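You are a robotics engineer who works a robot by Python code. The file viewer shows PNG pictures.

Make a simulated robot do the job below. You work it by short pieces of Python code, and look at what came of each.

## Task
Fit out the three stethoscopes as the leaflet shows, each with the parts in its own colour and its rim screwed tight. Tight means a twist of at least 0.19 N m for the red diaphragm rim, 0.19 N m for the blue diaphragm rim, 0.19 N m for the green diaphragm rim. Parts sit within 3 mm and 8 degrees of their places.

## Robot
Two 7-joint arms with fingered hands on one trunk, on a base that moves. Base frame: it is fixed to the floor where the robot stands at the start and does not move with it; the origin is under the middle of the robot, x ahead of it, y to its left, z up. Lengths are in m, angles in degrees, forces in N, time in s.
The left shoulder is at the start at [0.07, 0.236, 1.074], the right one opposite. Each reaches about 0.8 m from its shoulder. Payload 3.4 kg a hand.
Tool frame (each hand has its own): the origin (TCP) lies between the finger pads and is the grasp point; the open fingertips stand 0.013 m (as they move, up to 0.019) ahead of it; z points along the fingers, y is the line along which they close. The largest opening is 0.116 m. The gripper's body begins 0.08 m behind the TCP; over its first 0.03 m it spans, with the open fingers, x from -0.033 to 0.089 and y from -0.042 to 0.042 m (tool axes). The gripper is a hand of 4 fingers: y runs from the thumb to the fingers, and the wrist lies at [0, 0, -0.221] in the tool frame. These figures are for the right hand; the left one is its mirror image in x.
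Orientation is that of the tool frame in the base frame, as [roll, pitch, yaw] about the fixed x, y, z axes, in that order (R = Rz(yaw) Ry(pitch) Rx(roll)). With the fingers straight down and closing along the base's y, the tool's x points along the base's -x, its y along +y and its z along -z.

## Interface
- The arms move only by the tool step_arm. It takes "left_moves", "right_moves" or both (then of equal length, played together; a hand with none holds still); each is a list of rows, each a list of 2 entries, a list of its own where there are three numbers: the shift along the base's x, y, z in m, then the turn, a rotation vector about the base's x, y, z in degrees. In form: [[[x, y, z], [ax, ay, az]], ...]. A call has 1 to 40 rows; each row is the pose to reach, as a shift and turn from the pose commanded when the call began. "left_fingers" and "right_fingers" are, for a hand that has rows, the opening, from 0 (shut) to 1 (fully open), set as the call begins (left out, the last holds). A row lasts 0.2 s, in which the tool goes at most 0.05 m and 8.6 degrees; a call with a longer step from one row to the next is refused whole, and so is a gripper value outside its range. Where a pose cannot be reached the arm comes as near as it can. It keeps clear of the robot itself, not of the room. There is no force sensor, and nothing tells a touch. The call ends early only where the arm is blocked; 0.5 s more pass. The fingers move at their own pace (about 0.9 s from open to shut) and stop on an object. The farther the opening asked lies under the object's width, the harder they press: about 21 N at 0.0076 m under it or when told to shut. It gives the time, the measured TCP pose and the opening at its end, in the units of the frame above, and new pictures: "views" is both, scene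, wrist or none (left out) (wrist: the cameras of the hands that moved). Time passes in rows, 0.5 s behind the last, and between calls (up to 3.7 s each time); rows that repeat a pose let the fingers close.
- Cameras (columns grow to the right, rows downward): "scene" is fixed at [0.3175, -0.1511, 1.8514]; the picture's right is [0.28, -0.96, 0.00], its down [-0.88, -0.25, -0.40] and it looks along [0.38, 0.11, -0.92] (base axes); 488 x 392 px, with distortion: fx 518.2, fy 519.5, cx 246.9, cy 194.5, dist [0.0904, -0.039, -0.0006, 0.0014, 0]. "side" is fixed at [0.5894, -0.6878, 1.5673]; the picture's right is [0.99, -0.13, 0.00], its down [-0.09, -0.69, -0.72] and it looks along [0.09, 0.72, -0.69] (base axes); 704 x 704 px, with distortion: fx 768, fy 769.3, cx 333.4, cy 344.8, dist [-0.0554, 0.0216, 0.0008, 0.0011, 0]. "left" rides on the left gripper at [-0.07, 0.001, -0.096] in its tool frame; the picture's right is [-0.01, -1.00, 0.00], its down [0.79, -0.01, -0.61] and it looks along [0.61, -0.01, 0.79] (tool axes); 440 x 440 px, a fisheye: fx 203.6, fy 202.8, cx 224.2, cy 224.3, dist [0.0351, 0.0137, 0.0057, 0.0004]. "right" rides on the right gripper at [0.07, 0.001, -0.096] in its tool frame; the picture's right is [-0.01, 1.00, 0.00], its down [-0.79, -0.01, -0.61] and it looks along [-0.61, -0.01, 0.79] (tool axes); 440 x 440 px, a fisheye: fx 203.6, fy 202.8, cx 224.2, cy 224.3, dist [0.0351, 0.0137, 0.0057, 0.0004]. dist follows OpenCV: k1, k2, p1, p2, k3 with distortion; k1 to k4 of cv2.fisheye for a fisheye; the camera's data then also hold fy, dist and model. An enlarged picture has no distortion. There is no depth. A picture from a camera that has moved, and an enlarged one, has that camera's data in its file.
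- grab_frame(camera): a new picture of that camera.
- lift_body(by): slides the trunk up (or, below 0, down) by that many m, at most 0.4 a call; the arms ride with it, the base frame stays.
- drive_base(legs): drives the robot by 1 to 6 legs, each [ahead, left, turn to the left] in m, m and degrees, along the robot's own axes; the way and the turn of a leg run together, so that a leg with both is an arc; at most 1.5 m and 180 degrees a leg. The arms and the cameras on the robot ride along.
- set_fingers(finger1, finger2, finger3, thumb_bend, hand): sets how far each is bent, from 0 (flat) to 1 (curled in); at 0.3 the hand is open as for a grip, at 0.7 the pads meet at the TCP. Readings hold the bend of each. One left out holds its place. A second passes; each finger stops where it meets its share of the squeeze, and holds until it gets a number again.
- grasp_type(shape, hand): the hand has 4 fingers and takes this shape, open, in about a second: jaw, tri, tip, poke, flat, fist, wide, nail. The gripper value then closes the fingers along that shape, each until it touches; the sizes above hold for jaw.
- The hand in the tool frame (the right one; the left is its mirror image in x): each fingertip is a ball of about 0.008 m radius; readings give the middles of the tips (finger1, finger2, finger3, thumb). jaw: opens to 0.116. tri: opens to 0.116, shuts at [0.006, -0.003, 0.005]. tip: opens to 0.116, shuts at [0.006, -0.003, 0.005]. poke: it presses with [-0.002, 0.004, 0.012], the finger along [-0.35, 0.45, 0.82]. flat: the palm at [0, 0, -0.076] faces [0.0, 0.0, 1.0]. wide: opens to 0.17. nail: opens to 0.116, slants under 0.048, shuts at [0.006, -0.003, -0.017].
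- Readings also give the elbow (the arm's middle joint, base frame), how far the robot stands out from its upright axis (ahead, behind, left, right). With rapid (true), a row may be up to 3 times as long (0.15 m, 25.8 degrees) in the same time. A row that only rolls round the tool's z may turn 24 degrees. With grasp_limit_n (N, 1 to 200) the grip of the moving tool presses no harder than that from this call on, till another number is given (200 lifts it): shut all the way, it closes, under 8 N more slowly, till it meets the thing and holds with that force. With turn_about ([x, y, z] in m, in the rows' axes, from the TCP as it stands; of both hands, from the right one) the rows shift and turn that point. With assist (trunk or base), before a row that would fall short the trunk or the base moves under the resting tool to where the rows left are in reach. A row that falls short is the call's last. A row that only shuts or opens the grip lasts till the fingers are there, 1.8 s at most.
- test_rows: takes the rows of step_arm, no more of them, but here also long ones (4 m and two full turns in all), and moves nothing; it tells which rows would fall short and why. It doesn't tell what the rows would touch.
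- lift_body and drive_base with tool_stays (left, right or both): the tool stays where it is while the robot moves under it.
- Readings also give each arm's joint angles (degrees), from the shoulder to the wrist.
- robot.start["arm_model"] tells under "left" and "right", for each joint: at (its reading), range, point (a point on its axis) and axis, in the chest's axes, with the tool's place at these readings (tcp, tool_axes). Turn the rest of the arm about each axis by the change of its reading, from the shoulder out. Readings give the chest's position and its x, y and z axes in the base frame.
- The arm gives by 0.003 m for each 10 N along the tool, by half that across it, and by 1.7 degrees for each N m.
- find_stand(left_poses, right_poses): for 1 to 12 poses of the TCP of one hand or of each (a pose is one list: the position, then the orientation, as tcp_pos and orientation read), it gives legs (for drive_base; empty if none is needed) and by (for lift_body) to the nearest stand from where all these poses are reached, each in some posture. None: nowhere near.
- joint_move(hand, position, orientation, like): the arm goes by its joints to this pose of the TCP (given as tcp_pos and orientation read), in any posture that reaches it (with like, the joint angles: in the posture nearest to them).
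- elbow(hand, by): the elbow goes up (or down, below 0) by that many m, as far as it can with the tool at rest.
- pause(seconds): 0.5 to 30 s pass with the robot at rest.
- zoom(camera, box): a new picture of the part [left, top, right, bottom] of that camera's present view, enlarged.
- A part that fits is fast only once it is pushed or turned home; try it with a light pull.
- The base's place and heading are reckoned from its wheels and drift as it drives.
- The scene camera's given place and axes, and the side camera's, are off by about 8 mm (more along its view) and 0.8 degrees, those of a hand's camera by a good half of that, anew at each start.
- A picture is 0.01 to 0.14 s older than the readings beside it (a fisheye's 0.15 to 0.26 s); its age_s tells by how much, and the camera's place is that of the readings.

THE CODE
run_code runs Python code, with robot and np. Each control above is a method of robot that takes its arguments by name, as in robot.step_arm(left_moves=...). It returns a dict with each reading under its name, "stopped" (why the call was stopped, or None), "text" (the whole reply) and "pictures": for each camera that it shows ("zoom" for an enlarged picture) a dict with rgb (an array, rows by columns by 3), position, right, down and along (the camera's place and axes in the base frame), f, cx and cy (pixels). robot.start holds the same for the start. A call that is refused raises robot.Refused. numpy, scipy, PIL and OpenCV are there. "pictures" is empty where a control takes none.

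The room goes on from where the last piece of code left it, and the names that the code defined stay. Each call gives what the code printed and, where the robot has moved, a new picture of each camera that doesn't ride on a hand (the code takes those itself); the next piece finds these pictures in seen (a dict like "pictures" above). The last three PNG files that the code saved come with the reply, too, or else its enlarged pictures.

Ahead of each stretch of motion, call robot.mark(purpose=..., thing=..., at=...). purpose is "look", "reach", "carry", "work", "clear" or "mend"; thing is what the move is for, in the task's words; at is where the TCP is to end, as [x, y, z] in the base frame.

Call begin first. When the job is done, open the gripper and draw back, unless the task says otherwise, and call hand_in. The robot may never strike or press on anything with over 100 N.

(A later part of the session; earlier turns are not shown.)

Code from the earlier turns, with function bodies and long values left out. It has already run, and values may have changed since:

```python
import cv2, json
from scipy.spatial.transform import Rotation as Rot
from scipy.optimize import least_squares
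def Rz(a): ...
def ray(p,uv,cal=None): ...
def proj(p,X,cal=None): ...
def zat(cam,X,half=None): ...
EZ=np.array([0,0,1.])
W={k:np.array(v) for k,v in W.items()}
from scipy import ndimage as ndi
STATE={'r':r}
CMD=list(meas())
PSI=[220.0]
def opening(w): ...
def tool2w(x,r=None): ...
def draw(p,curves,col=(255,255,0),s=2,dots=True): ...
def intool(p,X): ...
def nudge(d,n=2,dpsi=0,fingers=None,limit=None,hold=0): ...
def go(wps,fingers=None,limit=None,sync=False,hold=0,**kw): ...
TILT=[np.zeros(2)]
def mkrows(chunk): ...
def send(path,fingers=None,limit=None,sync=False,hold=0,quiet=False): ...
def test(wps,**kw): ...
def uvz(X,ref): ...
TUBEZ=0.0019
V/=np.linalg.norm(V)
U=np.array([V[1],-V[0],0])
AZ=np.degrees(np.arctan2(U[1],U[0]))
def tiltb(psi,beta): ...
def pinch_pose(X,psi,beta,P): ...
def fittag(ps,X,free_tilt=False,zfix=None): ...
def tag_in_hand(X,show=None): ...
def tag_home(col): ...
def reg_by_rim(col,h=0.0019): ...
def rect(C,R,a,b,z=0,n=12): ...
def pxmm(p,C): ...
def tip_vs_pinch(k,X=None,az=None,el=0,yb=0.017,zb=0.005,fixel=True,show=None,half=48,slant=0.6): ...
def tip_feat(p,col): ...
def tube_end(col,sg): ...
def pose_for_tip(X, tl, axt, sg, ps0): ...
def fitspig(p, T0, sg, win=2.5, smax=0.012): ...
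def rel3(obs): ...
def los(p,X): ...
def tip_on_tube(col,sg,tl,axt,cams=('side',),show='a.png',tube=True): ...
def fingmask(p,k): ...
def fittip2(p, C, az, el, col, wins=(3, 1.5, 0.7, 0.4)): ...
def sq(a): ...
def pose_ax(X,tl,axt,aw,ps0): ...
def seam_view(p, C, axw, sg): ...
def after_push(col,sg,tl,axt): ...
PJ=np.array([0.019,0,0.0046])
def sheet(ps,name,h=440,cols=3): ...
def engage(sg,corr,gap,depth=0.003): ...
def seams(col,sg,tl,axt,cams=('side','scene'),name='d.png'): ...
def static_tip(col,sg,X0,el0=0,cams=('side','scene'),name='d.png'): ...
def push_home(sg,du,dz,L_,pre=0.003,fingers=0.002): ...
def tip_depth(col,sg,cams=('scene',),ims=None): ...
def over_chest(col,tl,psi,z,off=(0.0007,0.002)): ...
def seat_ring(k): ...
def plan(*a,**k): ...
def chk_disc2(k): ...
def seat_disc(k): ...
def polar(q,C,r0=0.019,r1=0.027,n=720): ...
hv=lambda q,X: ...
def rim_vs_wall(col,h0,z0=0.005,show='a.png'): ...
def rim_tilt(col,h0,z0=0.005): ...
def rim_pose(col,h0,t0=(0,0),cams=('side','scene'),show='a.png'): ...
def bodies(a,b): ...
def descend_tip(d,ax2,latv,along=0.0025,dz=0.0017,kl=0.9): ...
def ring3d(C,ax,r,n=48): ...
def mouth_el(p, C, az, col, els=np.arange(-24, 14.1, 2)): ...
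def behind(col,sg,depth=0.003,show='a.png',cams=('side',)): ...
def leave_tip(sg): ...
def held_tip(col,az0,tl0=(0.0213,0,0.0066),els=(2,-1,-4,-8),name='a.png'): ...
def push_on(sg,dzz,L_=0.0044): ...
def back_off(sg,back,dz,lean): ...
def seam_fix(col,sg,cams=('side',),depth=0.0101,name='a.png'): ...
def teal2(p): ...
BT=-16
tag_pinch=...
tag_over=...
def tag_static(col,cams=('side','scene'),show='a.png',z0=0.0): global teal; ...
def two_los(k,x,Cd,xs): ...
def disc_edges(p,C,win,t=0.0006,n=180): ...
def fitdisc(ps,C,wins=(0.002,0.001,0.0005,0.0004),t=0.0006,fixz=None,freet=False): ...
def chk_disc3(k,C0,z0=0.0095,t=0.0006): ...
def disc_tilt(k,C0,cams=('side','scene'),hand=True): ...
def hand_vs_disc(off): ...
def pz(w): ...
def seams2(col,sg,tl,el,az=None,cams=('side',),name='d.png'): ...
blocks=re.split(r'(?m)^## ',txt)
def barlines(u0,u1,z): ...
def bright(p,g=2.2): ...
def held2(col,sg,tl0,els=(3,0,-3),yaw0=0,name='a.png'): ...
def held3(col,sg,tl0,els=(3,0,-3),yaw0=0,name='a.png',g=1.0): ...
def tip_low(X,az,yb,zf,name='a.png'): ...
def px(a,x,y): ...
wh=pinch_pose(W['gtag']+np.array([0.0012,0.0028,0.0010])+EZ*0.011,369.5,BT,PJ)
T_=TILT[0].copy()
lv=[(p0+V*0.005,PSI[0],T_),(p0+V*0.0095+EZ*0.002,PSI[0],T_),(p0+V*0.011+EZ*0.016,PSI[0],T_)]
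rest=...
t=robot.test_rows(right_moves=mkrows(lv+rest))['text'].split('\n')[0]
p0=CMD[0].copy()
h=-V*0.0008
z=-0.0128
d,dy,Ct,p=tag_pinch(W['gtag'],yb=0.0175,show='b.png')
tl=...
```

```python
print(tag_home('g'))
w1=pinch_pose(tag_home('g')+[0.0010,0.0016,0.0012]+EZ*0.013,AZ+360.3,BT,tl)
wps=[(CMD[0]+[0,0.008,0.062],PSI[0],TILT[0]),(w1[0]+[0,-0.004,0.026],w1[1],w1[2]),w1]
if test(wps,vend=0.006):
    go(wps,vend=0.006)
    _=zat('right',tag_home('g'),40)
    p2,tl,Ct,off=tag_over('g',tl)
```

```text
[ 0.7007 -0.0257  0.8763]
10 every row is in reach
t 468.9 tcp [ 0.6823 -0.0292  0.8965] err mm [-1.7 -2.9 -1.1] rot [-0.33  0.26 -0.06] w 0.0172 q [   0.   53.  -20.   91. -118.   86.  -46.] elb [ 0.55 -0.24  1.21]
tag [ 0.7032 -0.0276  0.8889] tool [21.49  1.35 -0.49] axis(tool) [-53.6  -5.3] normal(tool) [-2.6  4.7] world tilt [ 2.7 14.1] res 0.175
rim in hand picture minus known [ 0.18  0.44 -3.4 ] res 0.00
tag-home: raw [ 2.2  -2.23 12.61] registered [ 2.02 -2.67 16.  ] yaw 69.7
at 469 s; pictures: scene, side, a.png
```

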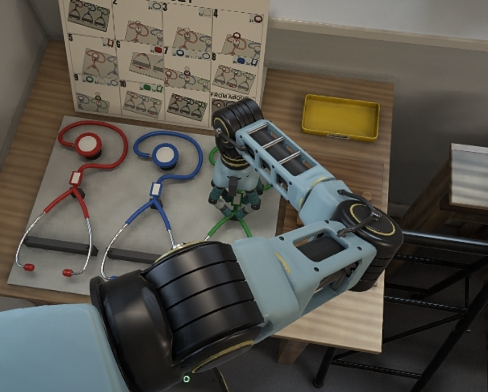

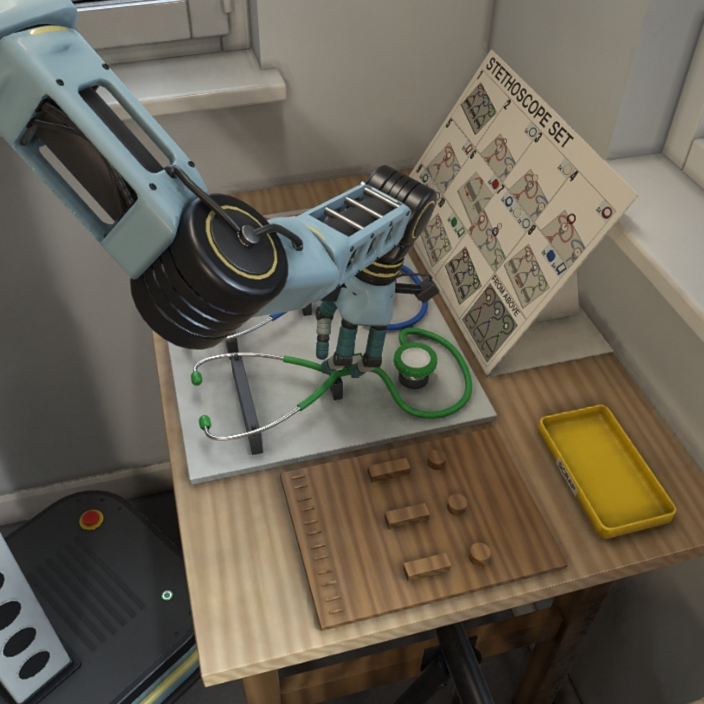

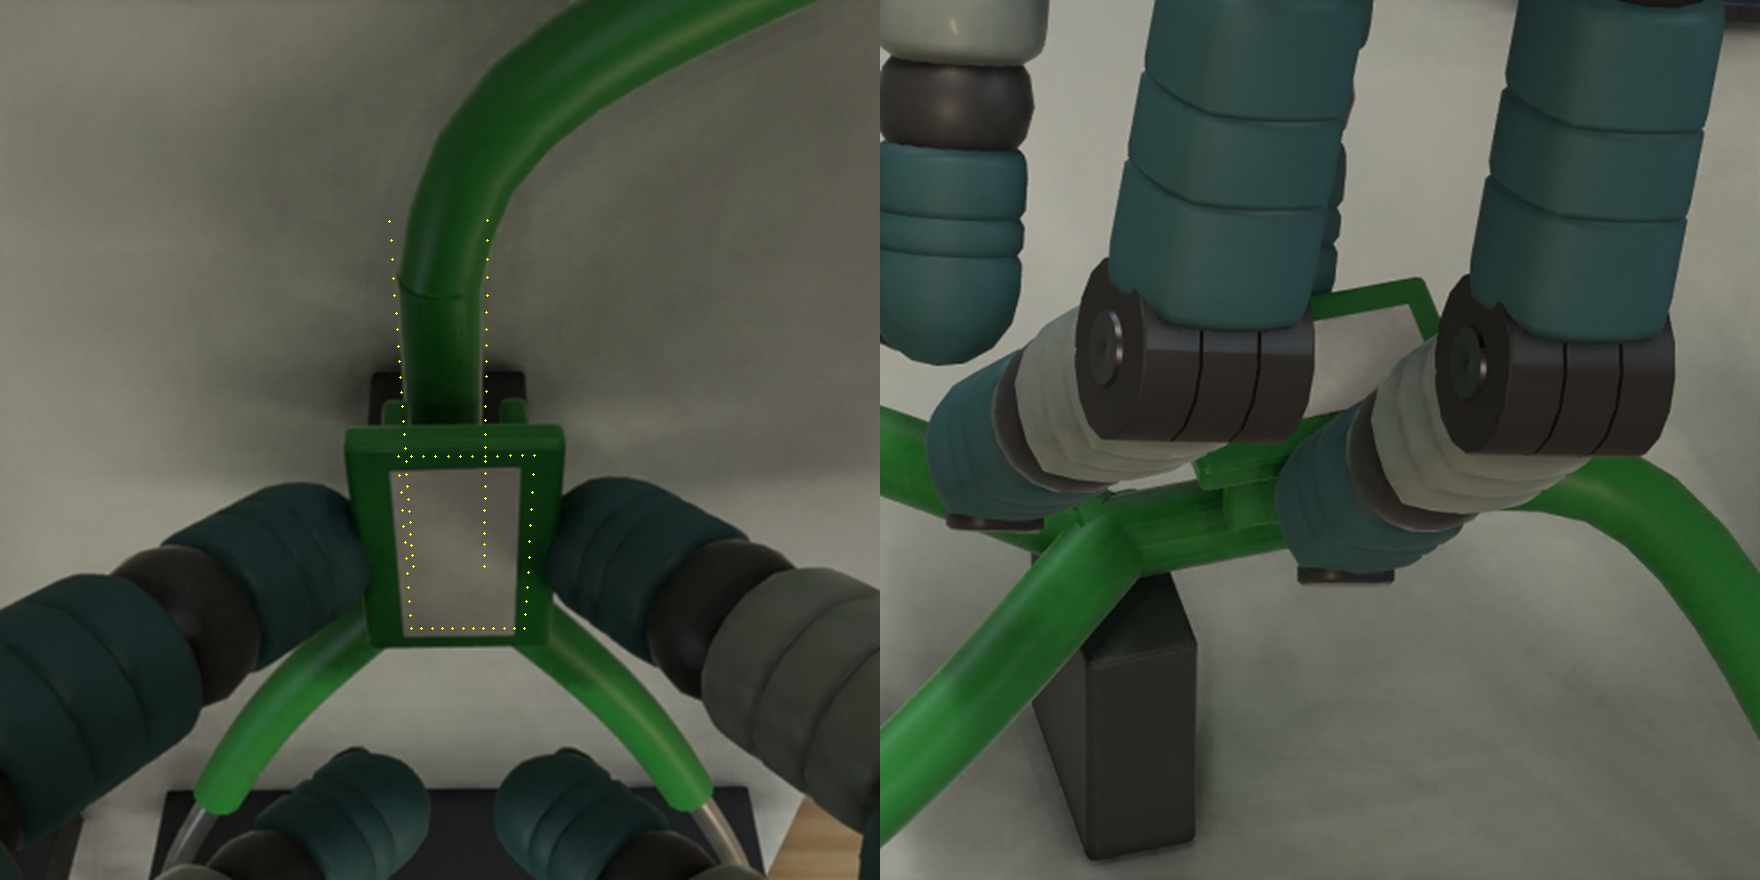

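```python
def tag_over2(col,tl,g=2.0,show='a.png'):
    X=tool2w(tl)[0];p=bright(zat('right',X,62),g);Ct,ang,tt,e=fittag([p],X,free_tilt=True);tl=intool(p,Ct);H=tag_home(col)
    print('tool',(tl*1000).round(2),'yaw %.1f'%((ang-AZ+90)%180-90),'tilt',tt.round(1),'res %.3f'%e)
    off,q=reg_by_rim(col);print('tag-home: raw',uvz(Ct,H).round(2),'registered',uvz(Ct+off,H).round(2))
    C=W[col+'ch'];p2=bright(zat('right',H+U*0.004,48),g)
    X=H-off;X[2]=C[2]+TUBEZ-off[2]
    tube=[X+U*s+V*v for s in np.linspace(-0.024,0.024,25) for v in (-0.005,0.005)]
    sheet([draw(p2,[np.array(tube),rect(Ct,Rz(AZ),0.012,0.0065)]),zat('side',H,30)],show,880,2);return p2,tl,Ct,off
p2,tl,Ct,off=tag_over2('g',np.array([0.0191,0.0002,0.0019]))
```

```text
tool [21.32  1.29  0.34] yaw 72.5 tilt [-1.9  9. ] res 0.173
rim in hand picture minus known [ 0.19  0.45 -3.36] res 0.00
tag-home: raw [ 1.81 -2.17 11.86] registered [ 1.62 -2.62 15.22]
at 469 s; pictures: a.png
```

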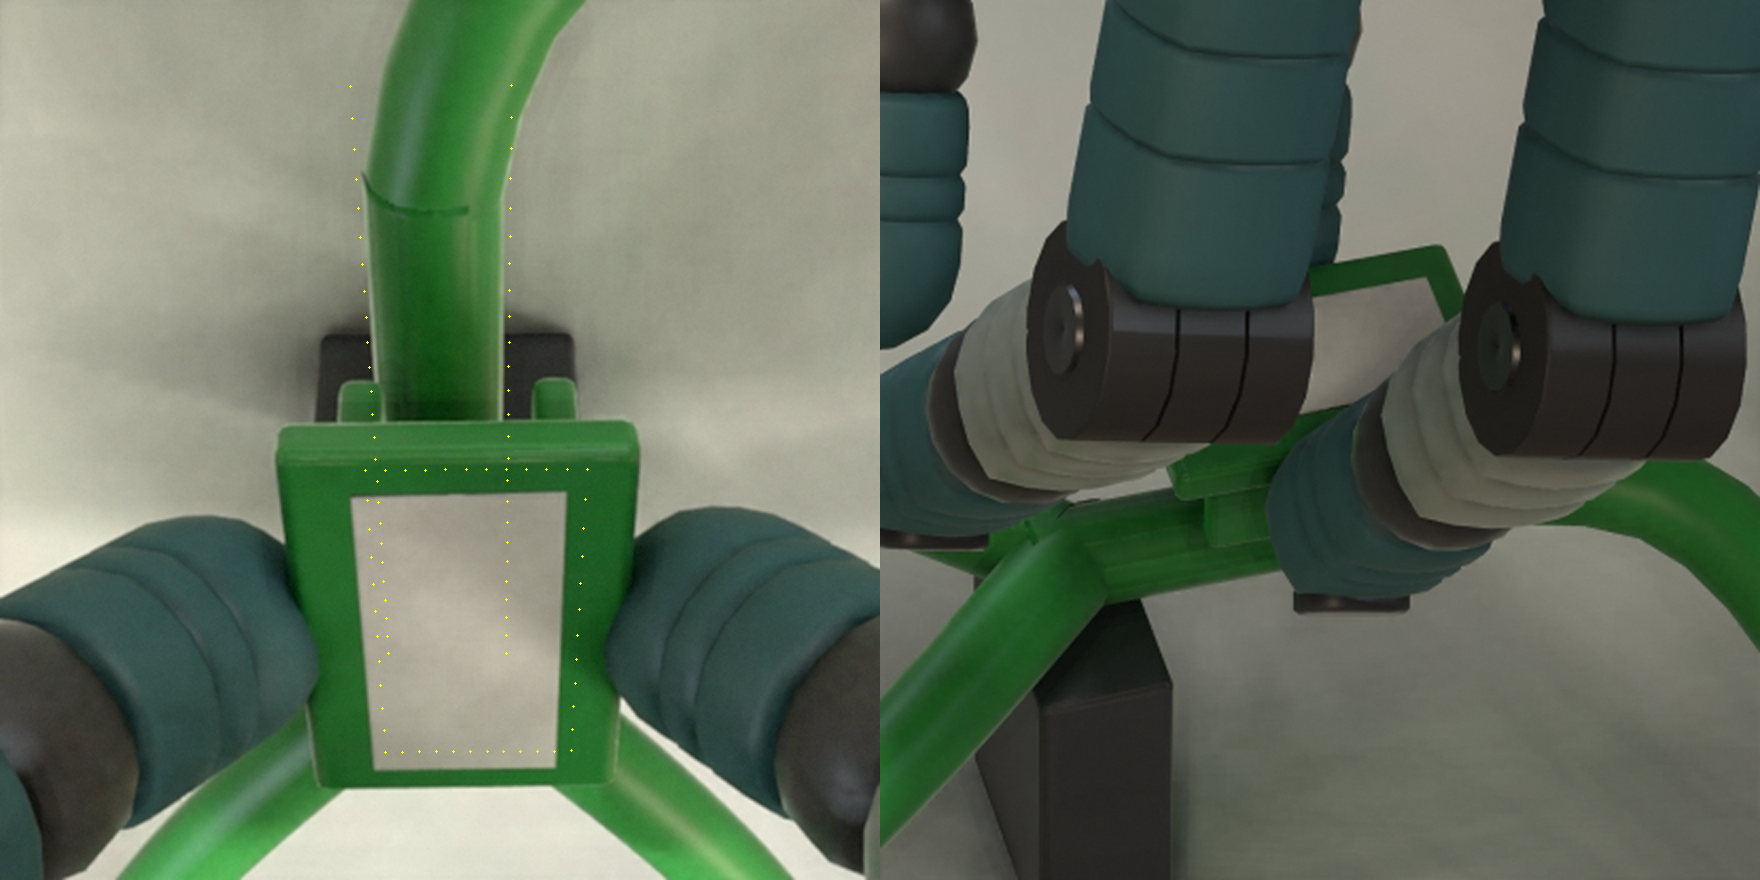

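```python
def tag_corners(p,X):
    im=p['rgb'].astype(float);gr=(im[...,1]-(im[...,0]+im[...,2])/2)/(im.sum(2)/3+8)
    lab,n=ndi.label(ndi.gaussian_filter(gr,0.8)<0.3);u,v=proj(p,[X])[0];m=lab==lab[int(round(v)),int(round(u))]
    c=max(cv2.findContours(m.astype(np.uint8),cv2.RETR_EXTERNAL,cv2.CHAIN_APPROX_NONE)[0],key=len)[:,0].astype(float)
    cen=c.mean(0);c=c+0.5*(c-cen)/np.linalg.norm(c-cen,axis=1,keepdims=True);return c
def fit_label(p,X,ang=None):
    c=tag_corners(p,X);o,d=ray(p,c);x0=np.r_[np.array(X)*1000,0,0,0]
    def f(x):
        R=Rot.from_rotvec(np.radians(np.r_[x[3]*U+x[4]*V])).as_matrix()@Rz(AZ+x[5]);oo=(o-x[:3]/1000)@R;dd=d@R;q=oo+dd*(-oo[2]/dd[:,2])[:,None]
        return np.r_[np.maximum(np.abs(q[:,0])-0.012,np.abs(q[:,1])-0.0065)*1000,x[3:5]*0.02]
    s=least_squares(f,x0,loss='soft_l1',f_scale=0.1);return s.x[:3]/1000,s.x[3:],np.median(np.abs(s.fun))
def tag_over2(col,tl,g=2.0,show='a.png'):
    X=tool2w(tl)[0];p=zat('right',X,40);Ct,a,e=fit_label(p,X);tl=intool(p,Ct);H=tag_home(col)
    print('tool',(tl*1000).round(2),'roll, pitch, yaw',a.round(1),'res %.3f'%e)
    off,q=reg_by_rim(col);print('tag-home: raw',uvz(Ct,H).round(2),'registered',uvz(Ct+off,H).round(2))
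    C=W[col+'ch'];p2=bright(zat('right',H+U*0.004,48),g)
    X=H-off;X[2]=C[2]+TUBEZ-off[2]
    tube=[X+U*s+V*v for s in np.linspace(-0.024,0.024,25) for v in (-0.005,0.005)]
    sheet([draw(p2,[np.array(tube),rect(Ct,Rz(AZ),0.012,0.0065)]),zat('side',H,30)],show,880,2);return p2,tl,Ct,off
p2,tl,Ct,off=tag_over2('g',np.array([0.0191,0.0002,0.0019]))
```

```text
tool [18.98  0.26  2.13] roll, pitch, yaw [0.6 0.9 0.2] res 0.028
rim in hand picture minus known [ 0.19  0.45 -3.34] res 0.00
tag-home: raw [-0.94 -1.17 10.8 ] registered [-1.13 -1.61 14.14]
at 469 s; pictures: a.png
```

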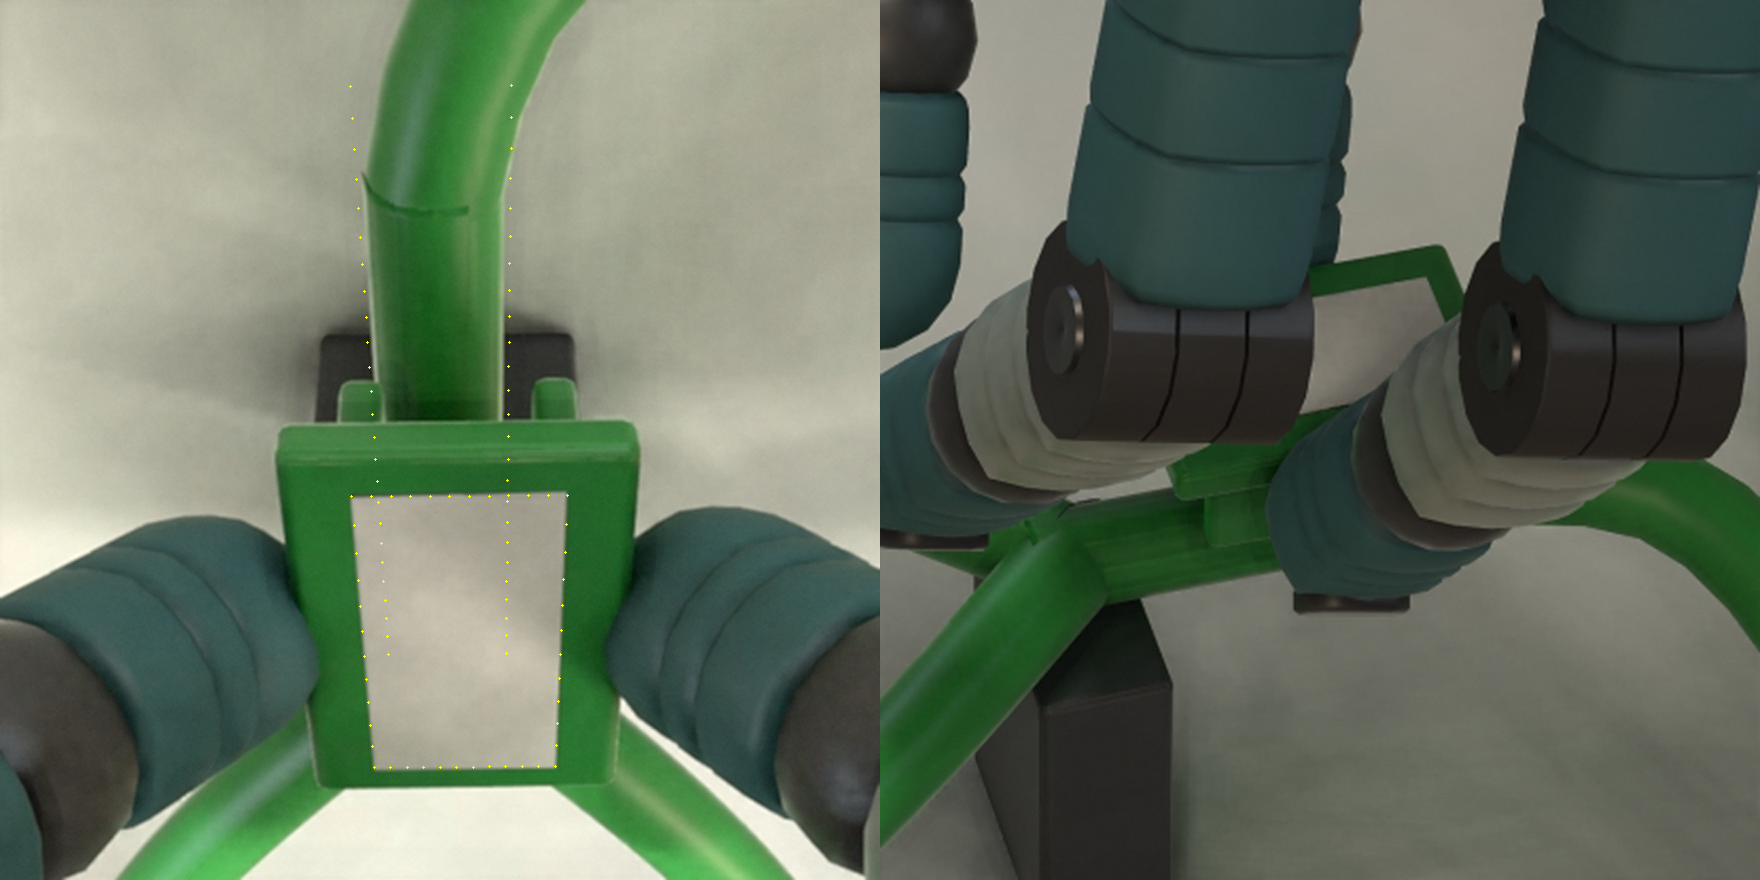

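```python
H=tag_home('g');ims=[]
for cam,hh in (('side',22),('scene',18)):
    q=zat(cam,Ct,hh)
    ims.append(draw(q,[rect(H+U*-0.001+V*-0.0016+EZ*z,Rz(AZ),0.012,0.0065) for z in (0.0108,0.0141)],s=1))
sheet(ims,'a.png',880,2)
```

```text
at 469 s; pictures: a.png
```

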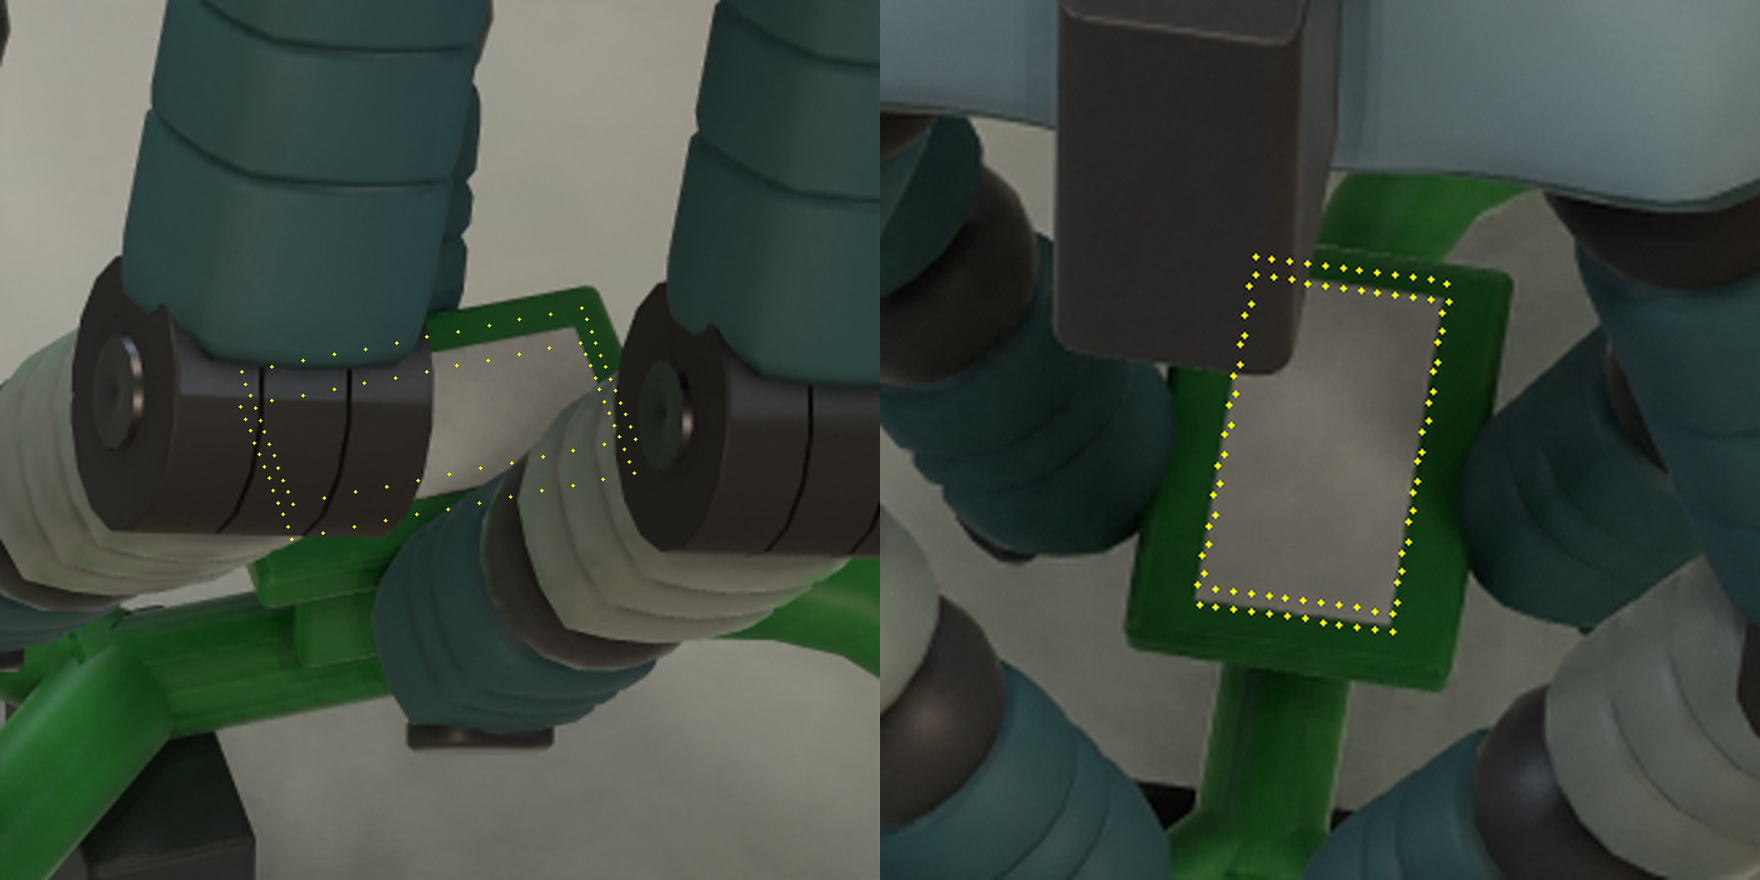

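```python
robot.mark(purpose="work",thing="green name tag",at=[float(v) for v in CMD[0]-EZ*0.0153+V*0.001+U*0.0014])
p0=CMD[0].copy();h=V*0.0011+U*0.0014
send([(p0+h-EZ*z,PSI[0]-0.1) for z in (0.002,0.0058,0.007)])
_=zat('right',H,40)
p2,tl,Ct,off=tag_over2('g',tl);print(np.array(STATE['r']['right_fingertips'])*1000)
qs=tag_static('g',show='b.png',z0=0.005)
```

```text
t 470.3 tcp [ 0.6843 -0.0255  0.8876] err mm [-0.9 -0.5 -3. ] rot [-0.37  0.05 -0.04] w 0.017 q [   2.   52.  -22.   89. -118.   86.  -47.] elb [ 0.56 -0.23  1.2 ]
tool [18.96  0.34  2.07] roll, pitch, yaw [ 0.3 -0.5  0. ] res 0.026
rim in hand picture minus known [1.47 0.3  0.11] res 0.00
tag-home: raw [3.01 0.68 5.13] registered [1.54 0.38 5.02]
[[ 19.1  18.3   5.5]
 [-18.9  11.1   2.6]
 [-19.2 -12.4   4. ]
 [ 17.3 -16.9   3.9]]
g tag-home [1.58 0.38 4.5 ] yaw -0.1 roll -0.8 pitch -1.2 res 0.036
at 470 s; pictures: scene, side, a.png, b.png
```

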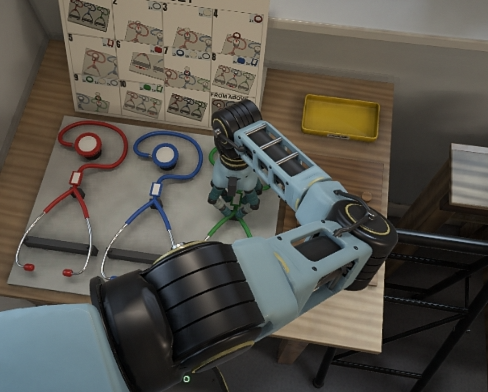

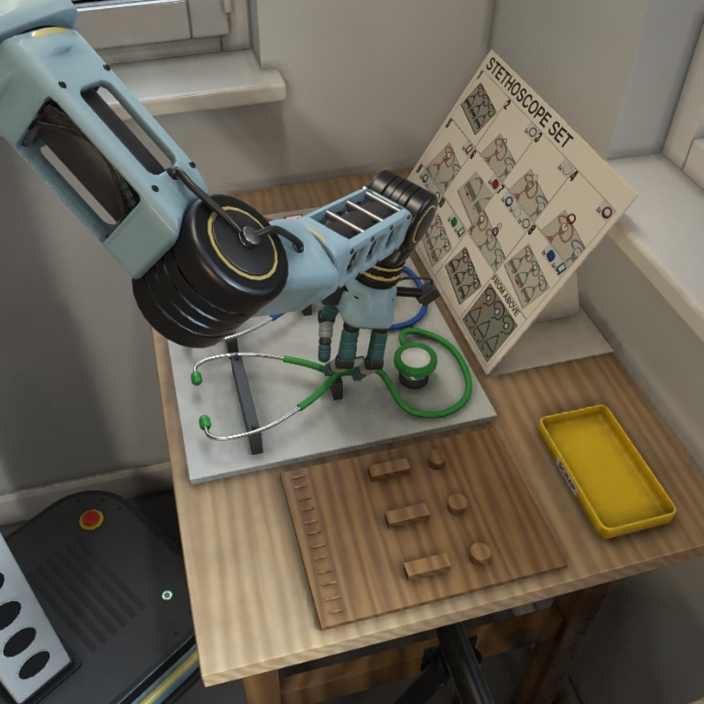

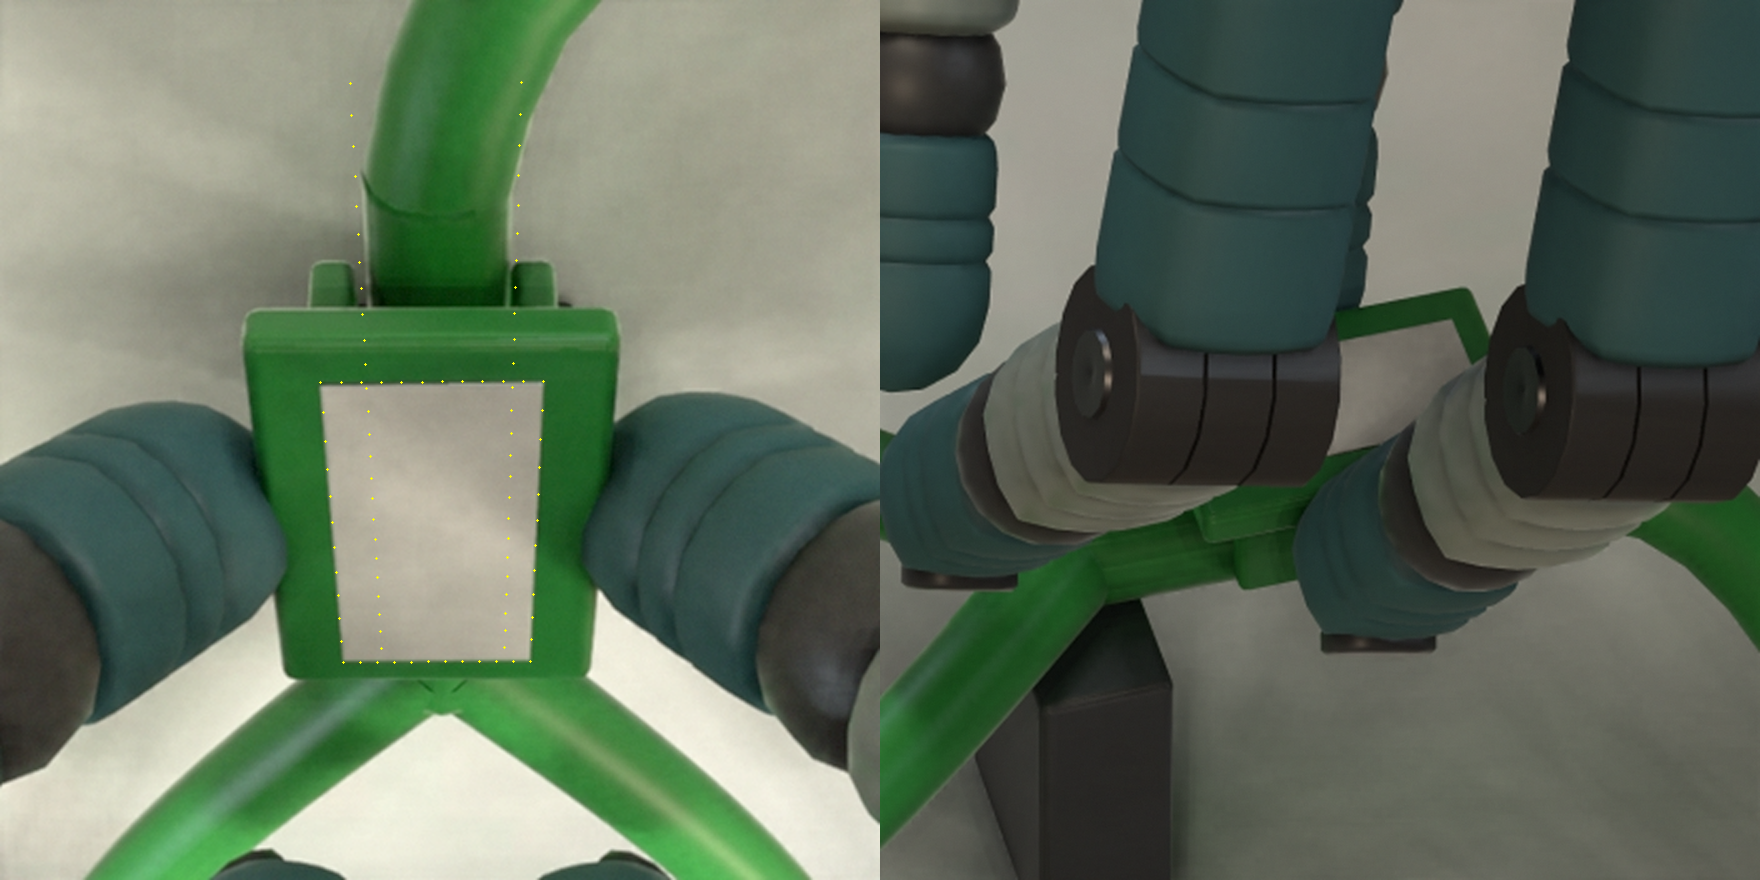

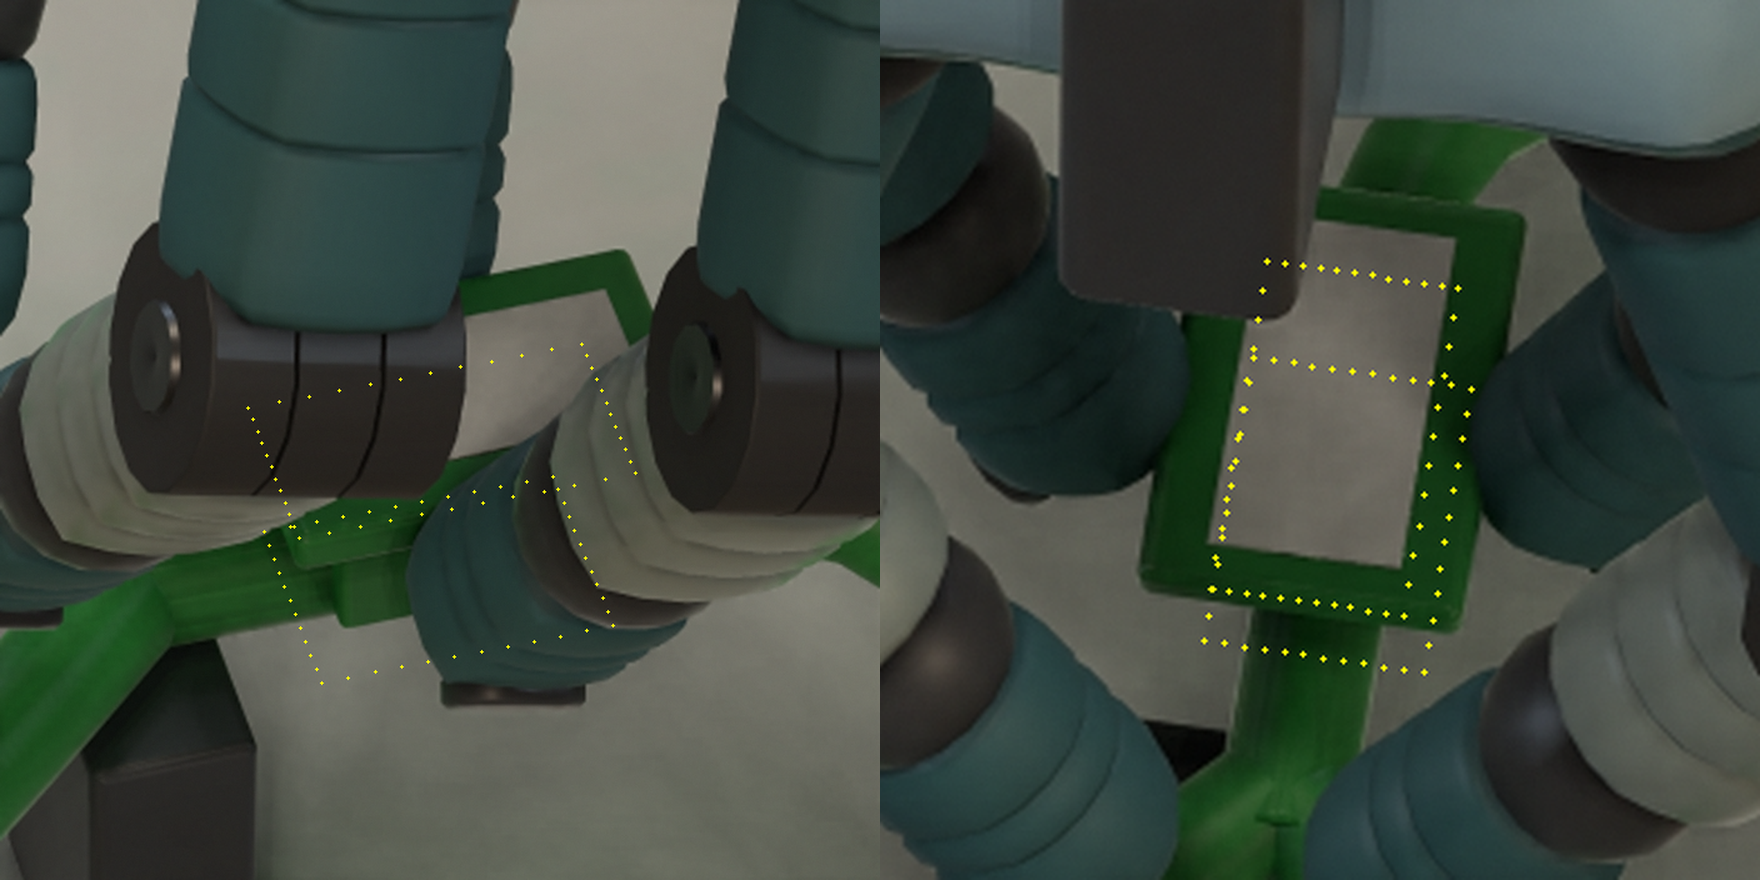

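```python
p0=CMD[0].copy();h=-U*0.0016-V*0.0004
send([(p0+h*min(1,z/0.0008)-EZ*z,PSI[0]) for z in (0.0006,0.0034,0.0064,0.0079,0.0080)],limit=8)
_=zat('right',H,40)
p2,tl,Ct,off=tag_over2('g',tl);print(np.array(STATE['r']['right_fingertips'])*1000)
qs=tag_static('g',show='b.png')
```

```text
t 471.9 tcp [ 0.6833 -0.0268  0.8829] err mm [-0.4 -1.2  0.3] rot [-0.18  0.08  0.11] w 0.0168 q [   2.   52.  -22.   88. -119.   85.  -48.] elb [ 0.55 -0.23  1.2 ]
tool [18.46  0.36  0.83] roll, pitch, yaw [0.3 0.4 0.1] res 0.028
rim in hand picture minus known [ 0.45 -0.38 -0.85] res 0.00
tag-home: raw [ 0.24 -0.27 -0.29] registered [-0.2   0.11  0.56]
[[ 19.3  17.3   4.6]
 [-19.1  11.3   1.7]
 [-19.2 -10.3   3.8]
 [ 18.1 -16.8   4.8]]
g tag-home [-0.21 -0.16  0.15] yaw -0.0 roll 0.1 pitch -0.5 res 0.037
at 472 s; pictures: scene, side, a.png, b.png
```

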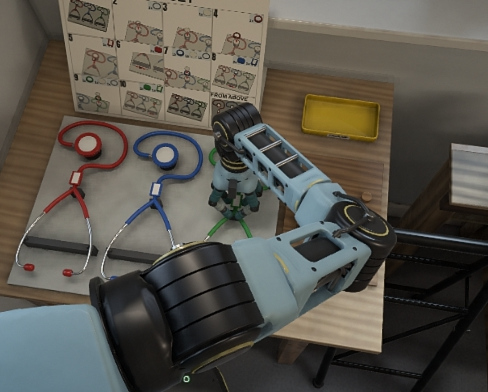

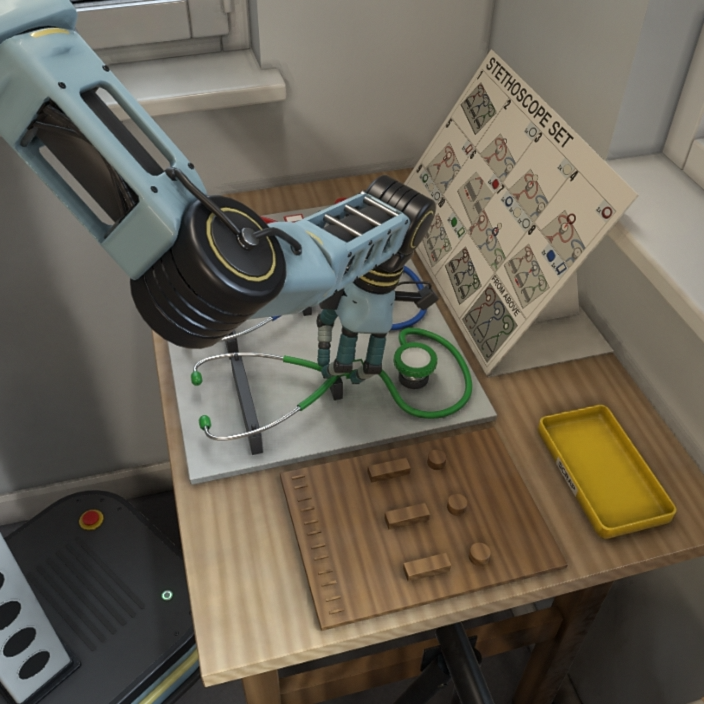

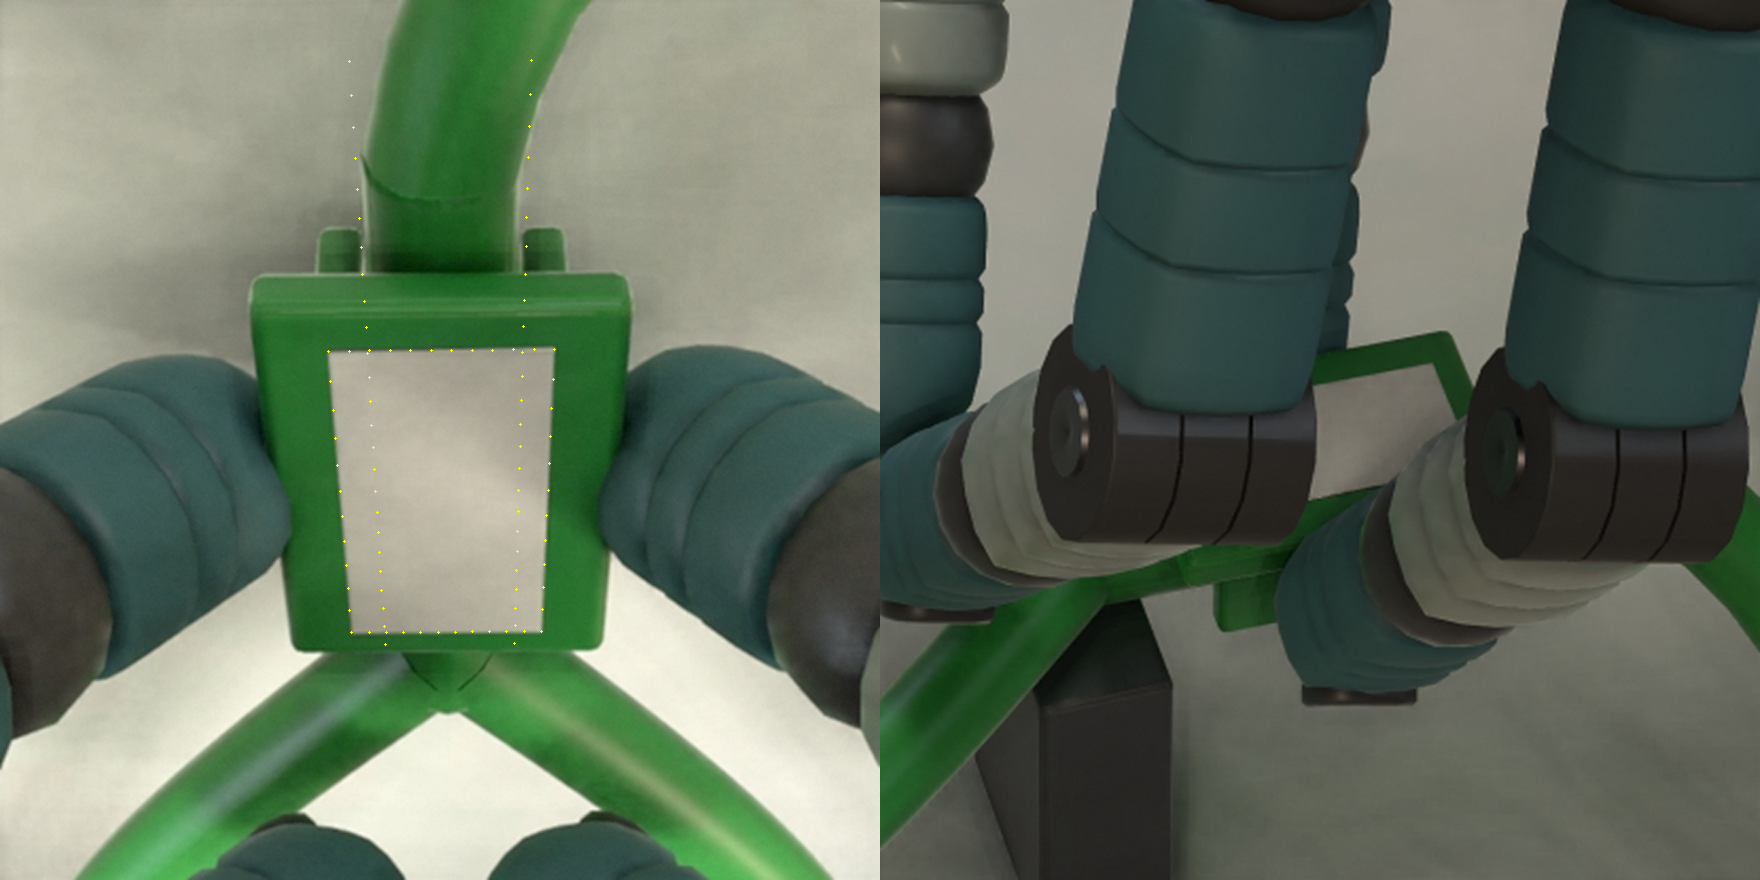

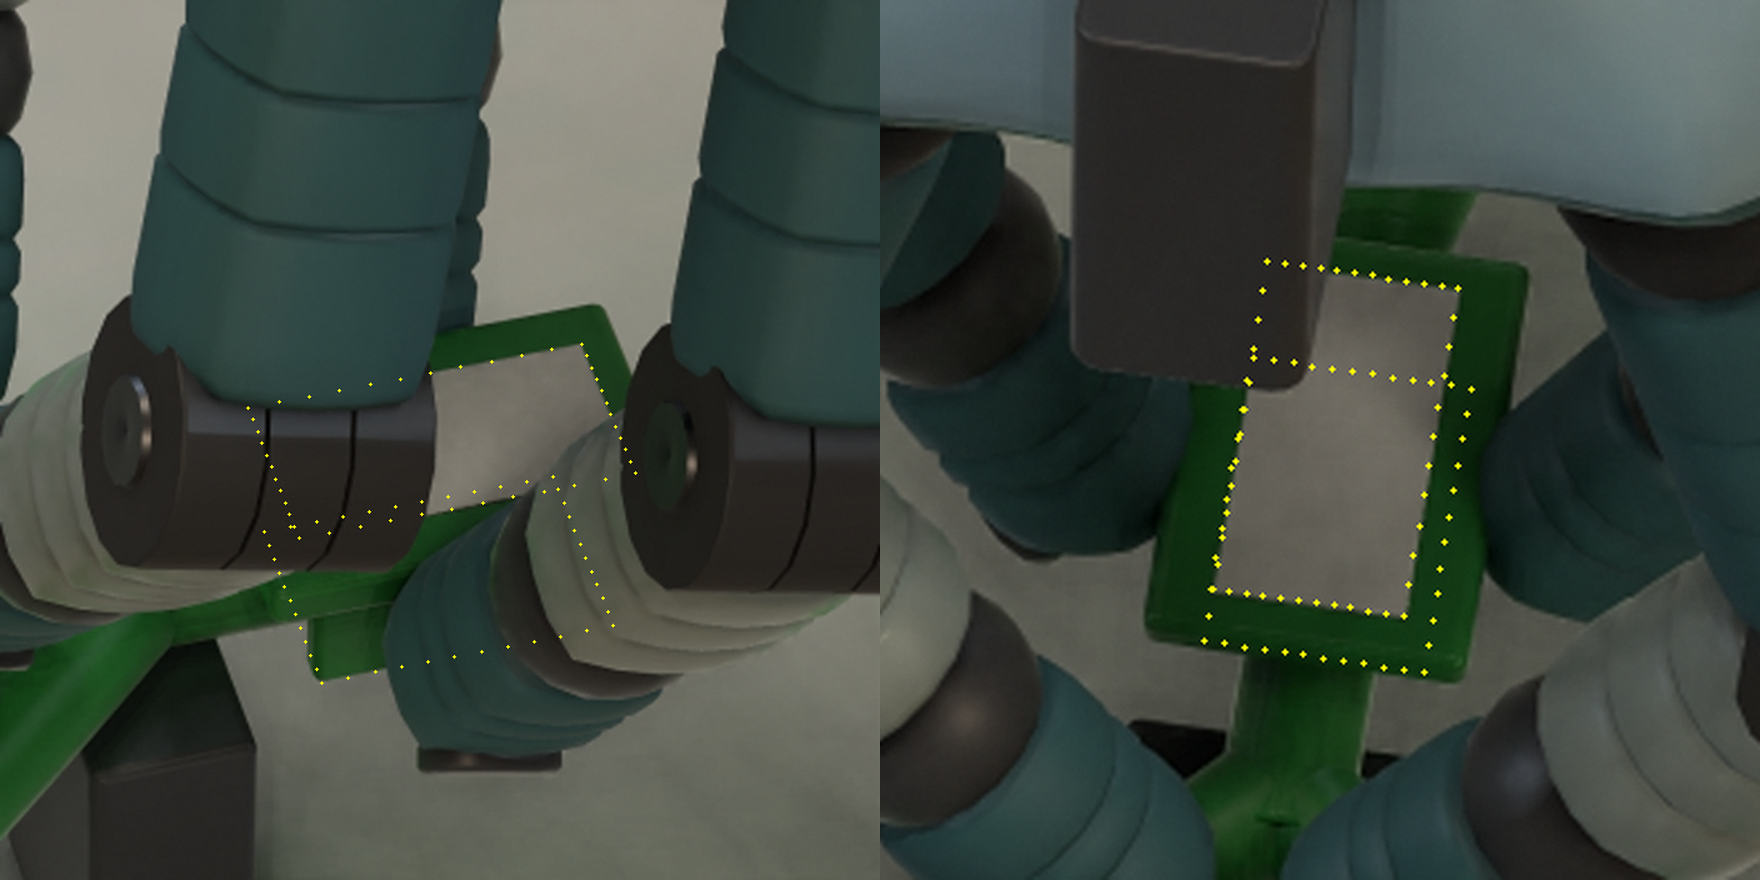

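```python
nudge(EZ*0.0054,2,limit=4)
_=zat('right',H,40)
qs=tag_static('g');p2,tl,Ct,off=tag_over2('g',tl+[0.0005,0,0.002],show='b.png');print(np.array(STATE['r']['right_fingertips'])*1000)
```

```text
t 472.9 tcp [ 0.6832 -0.0278  0.8855] err mm [-0.5 -2.2 -2.5] rot [-0.39  0.25  0.16] w 0.0171 q [   1.   52.  -22.   89. -118.   86.  -47.] elb [ 0.55 -0.23  1.2 ]
g tag-home [-0.19 -0.13  0.09] yaw 0.1 roll 0.4 pitch -0.5 res 0.036
tool [19.21  0.35  4.24] roll, pitch, yaw [0.2 0.5 0.1] res 0.030
rim in hand picture minus known [ 0.13 -0.46 -0.11] res 0.00
tag-home: raw [-0.16 -0.44  0.36] registered [-0.28  0.01  0.47]
[[ 18.7  17.7   5.5]
 [-18.4  11.5   3. ]
 [-19.3 -11.9   2.9]
 [ 18.1 -16.8   4.8]]
at 473 s; pictures: scene, side, a.png, b.png
```

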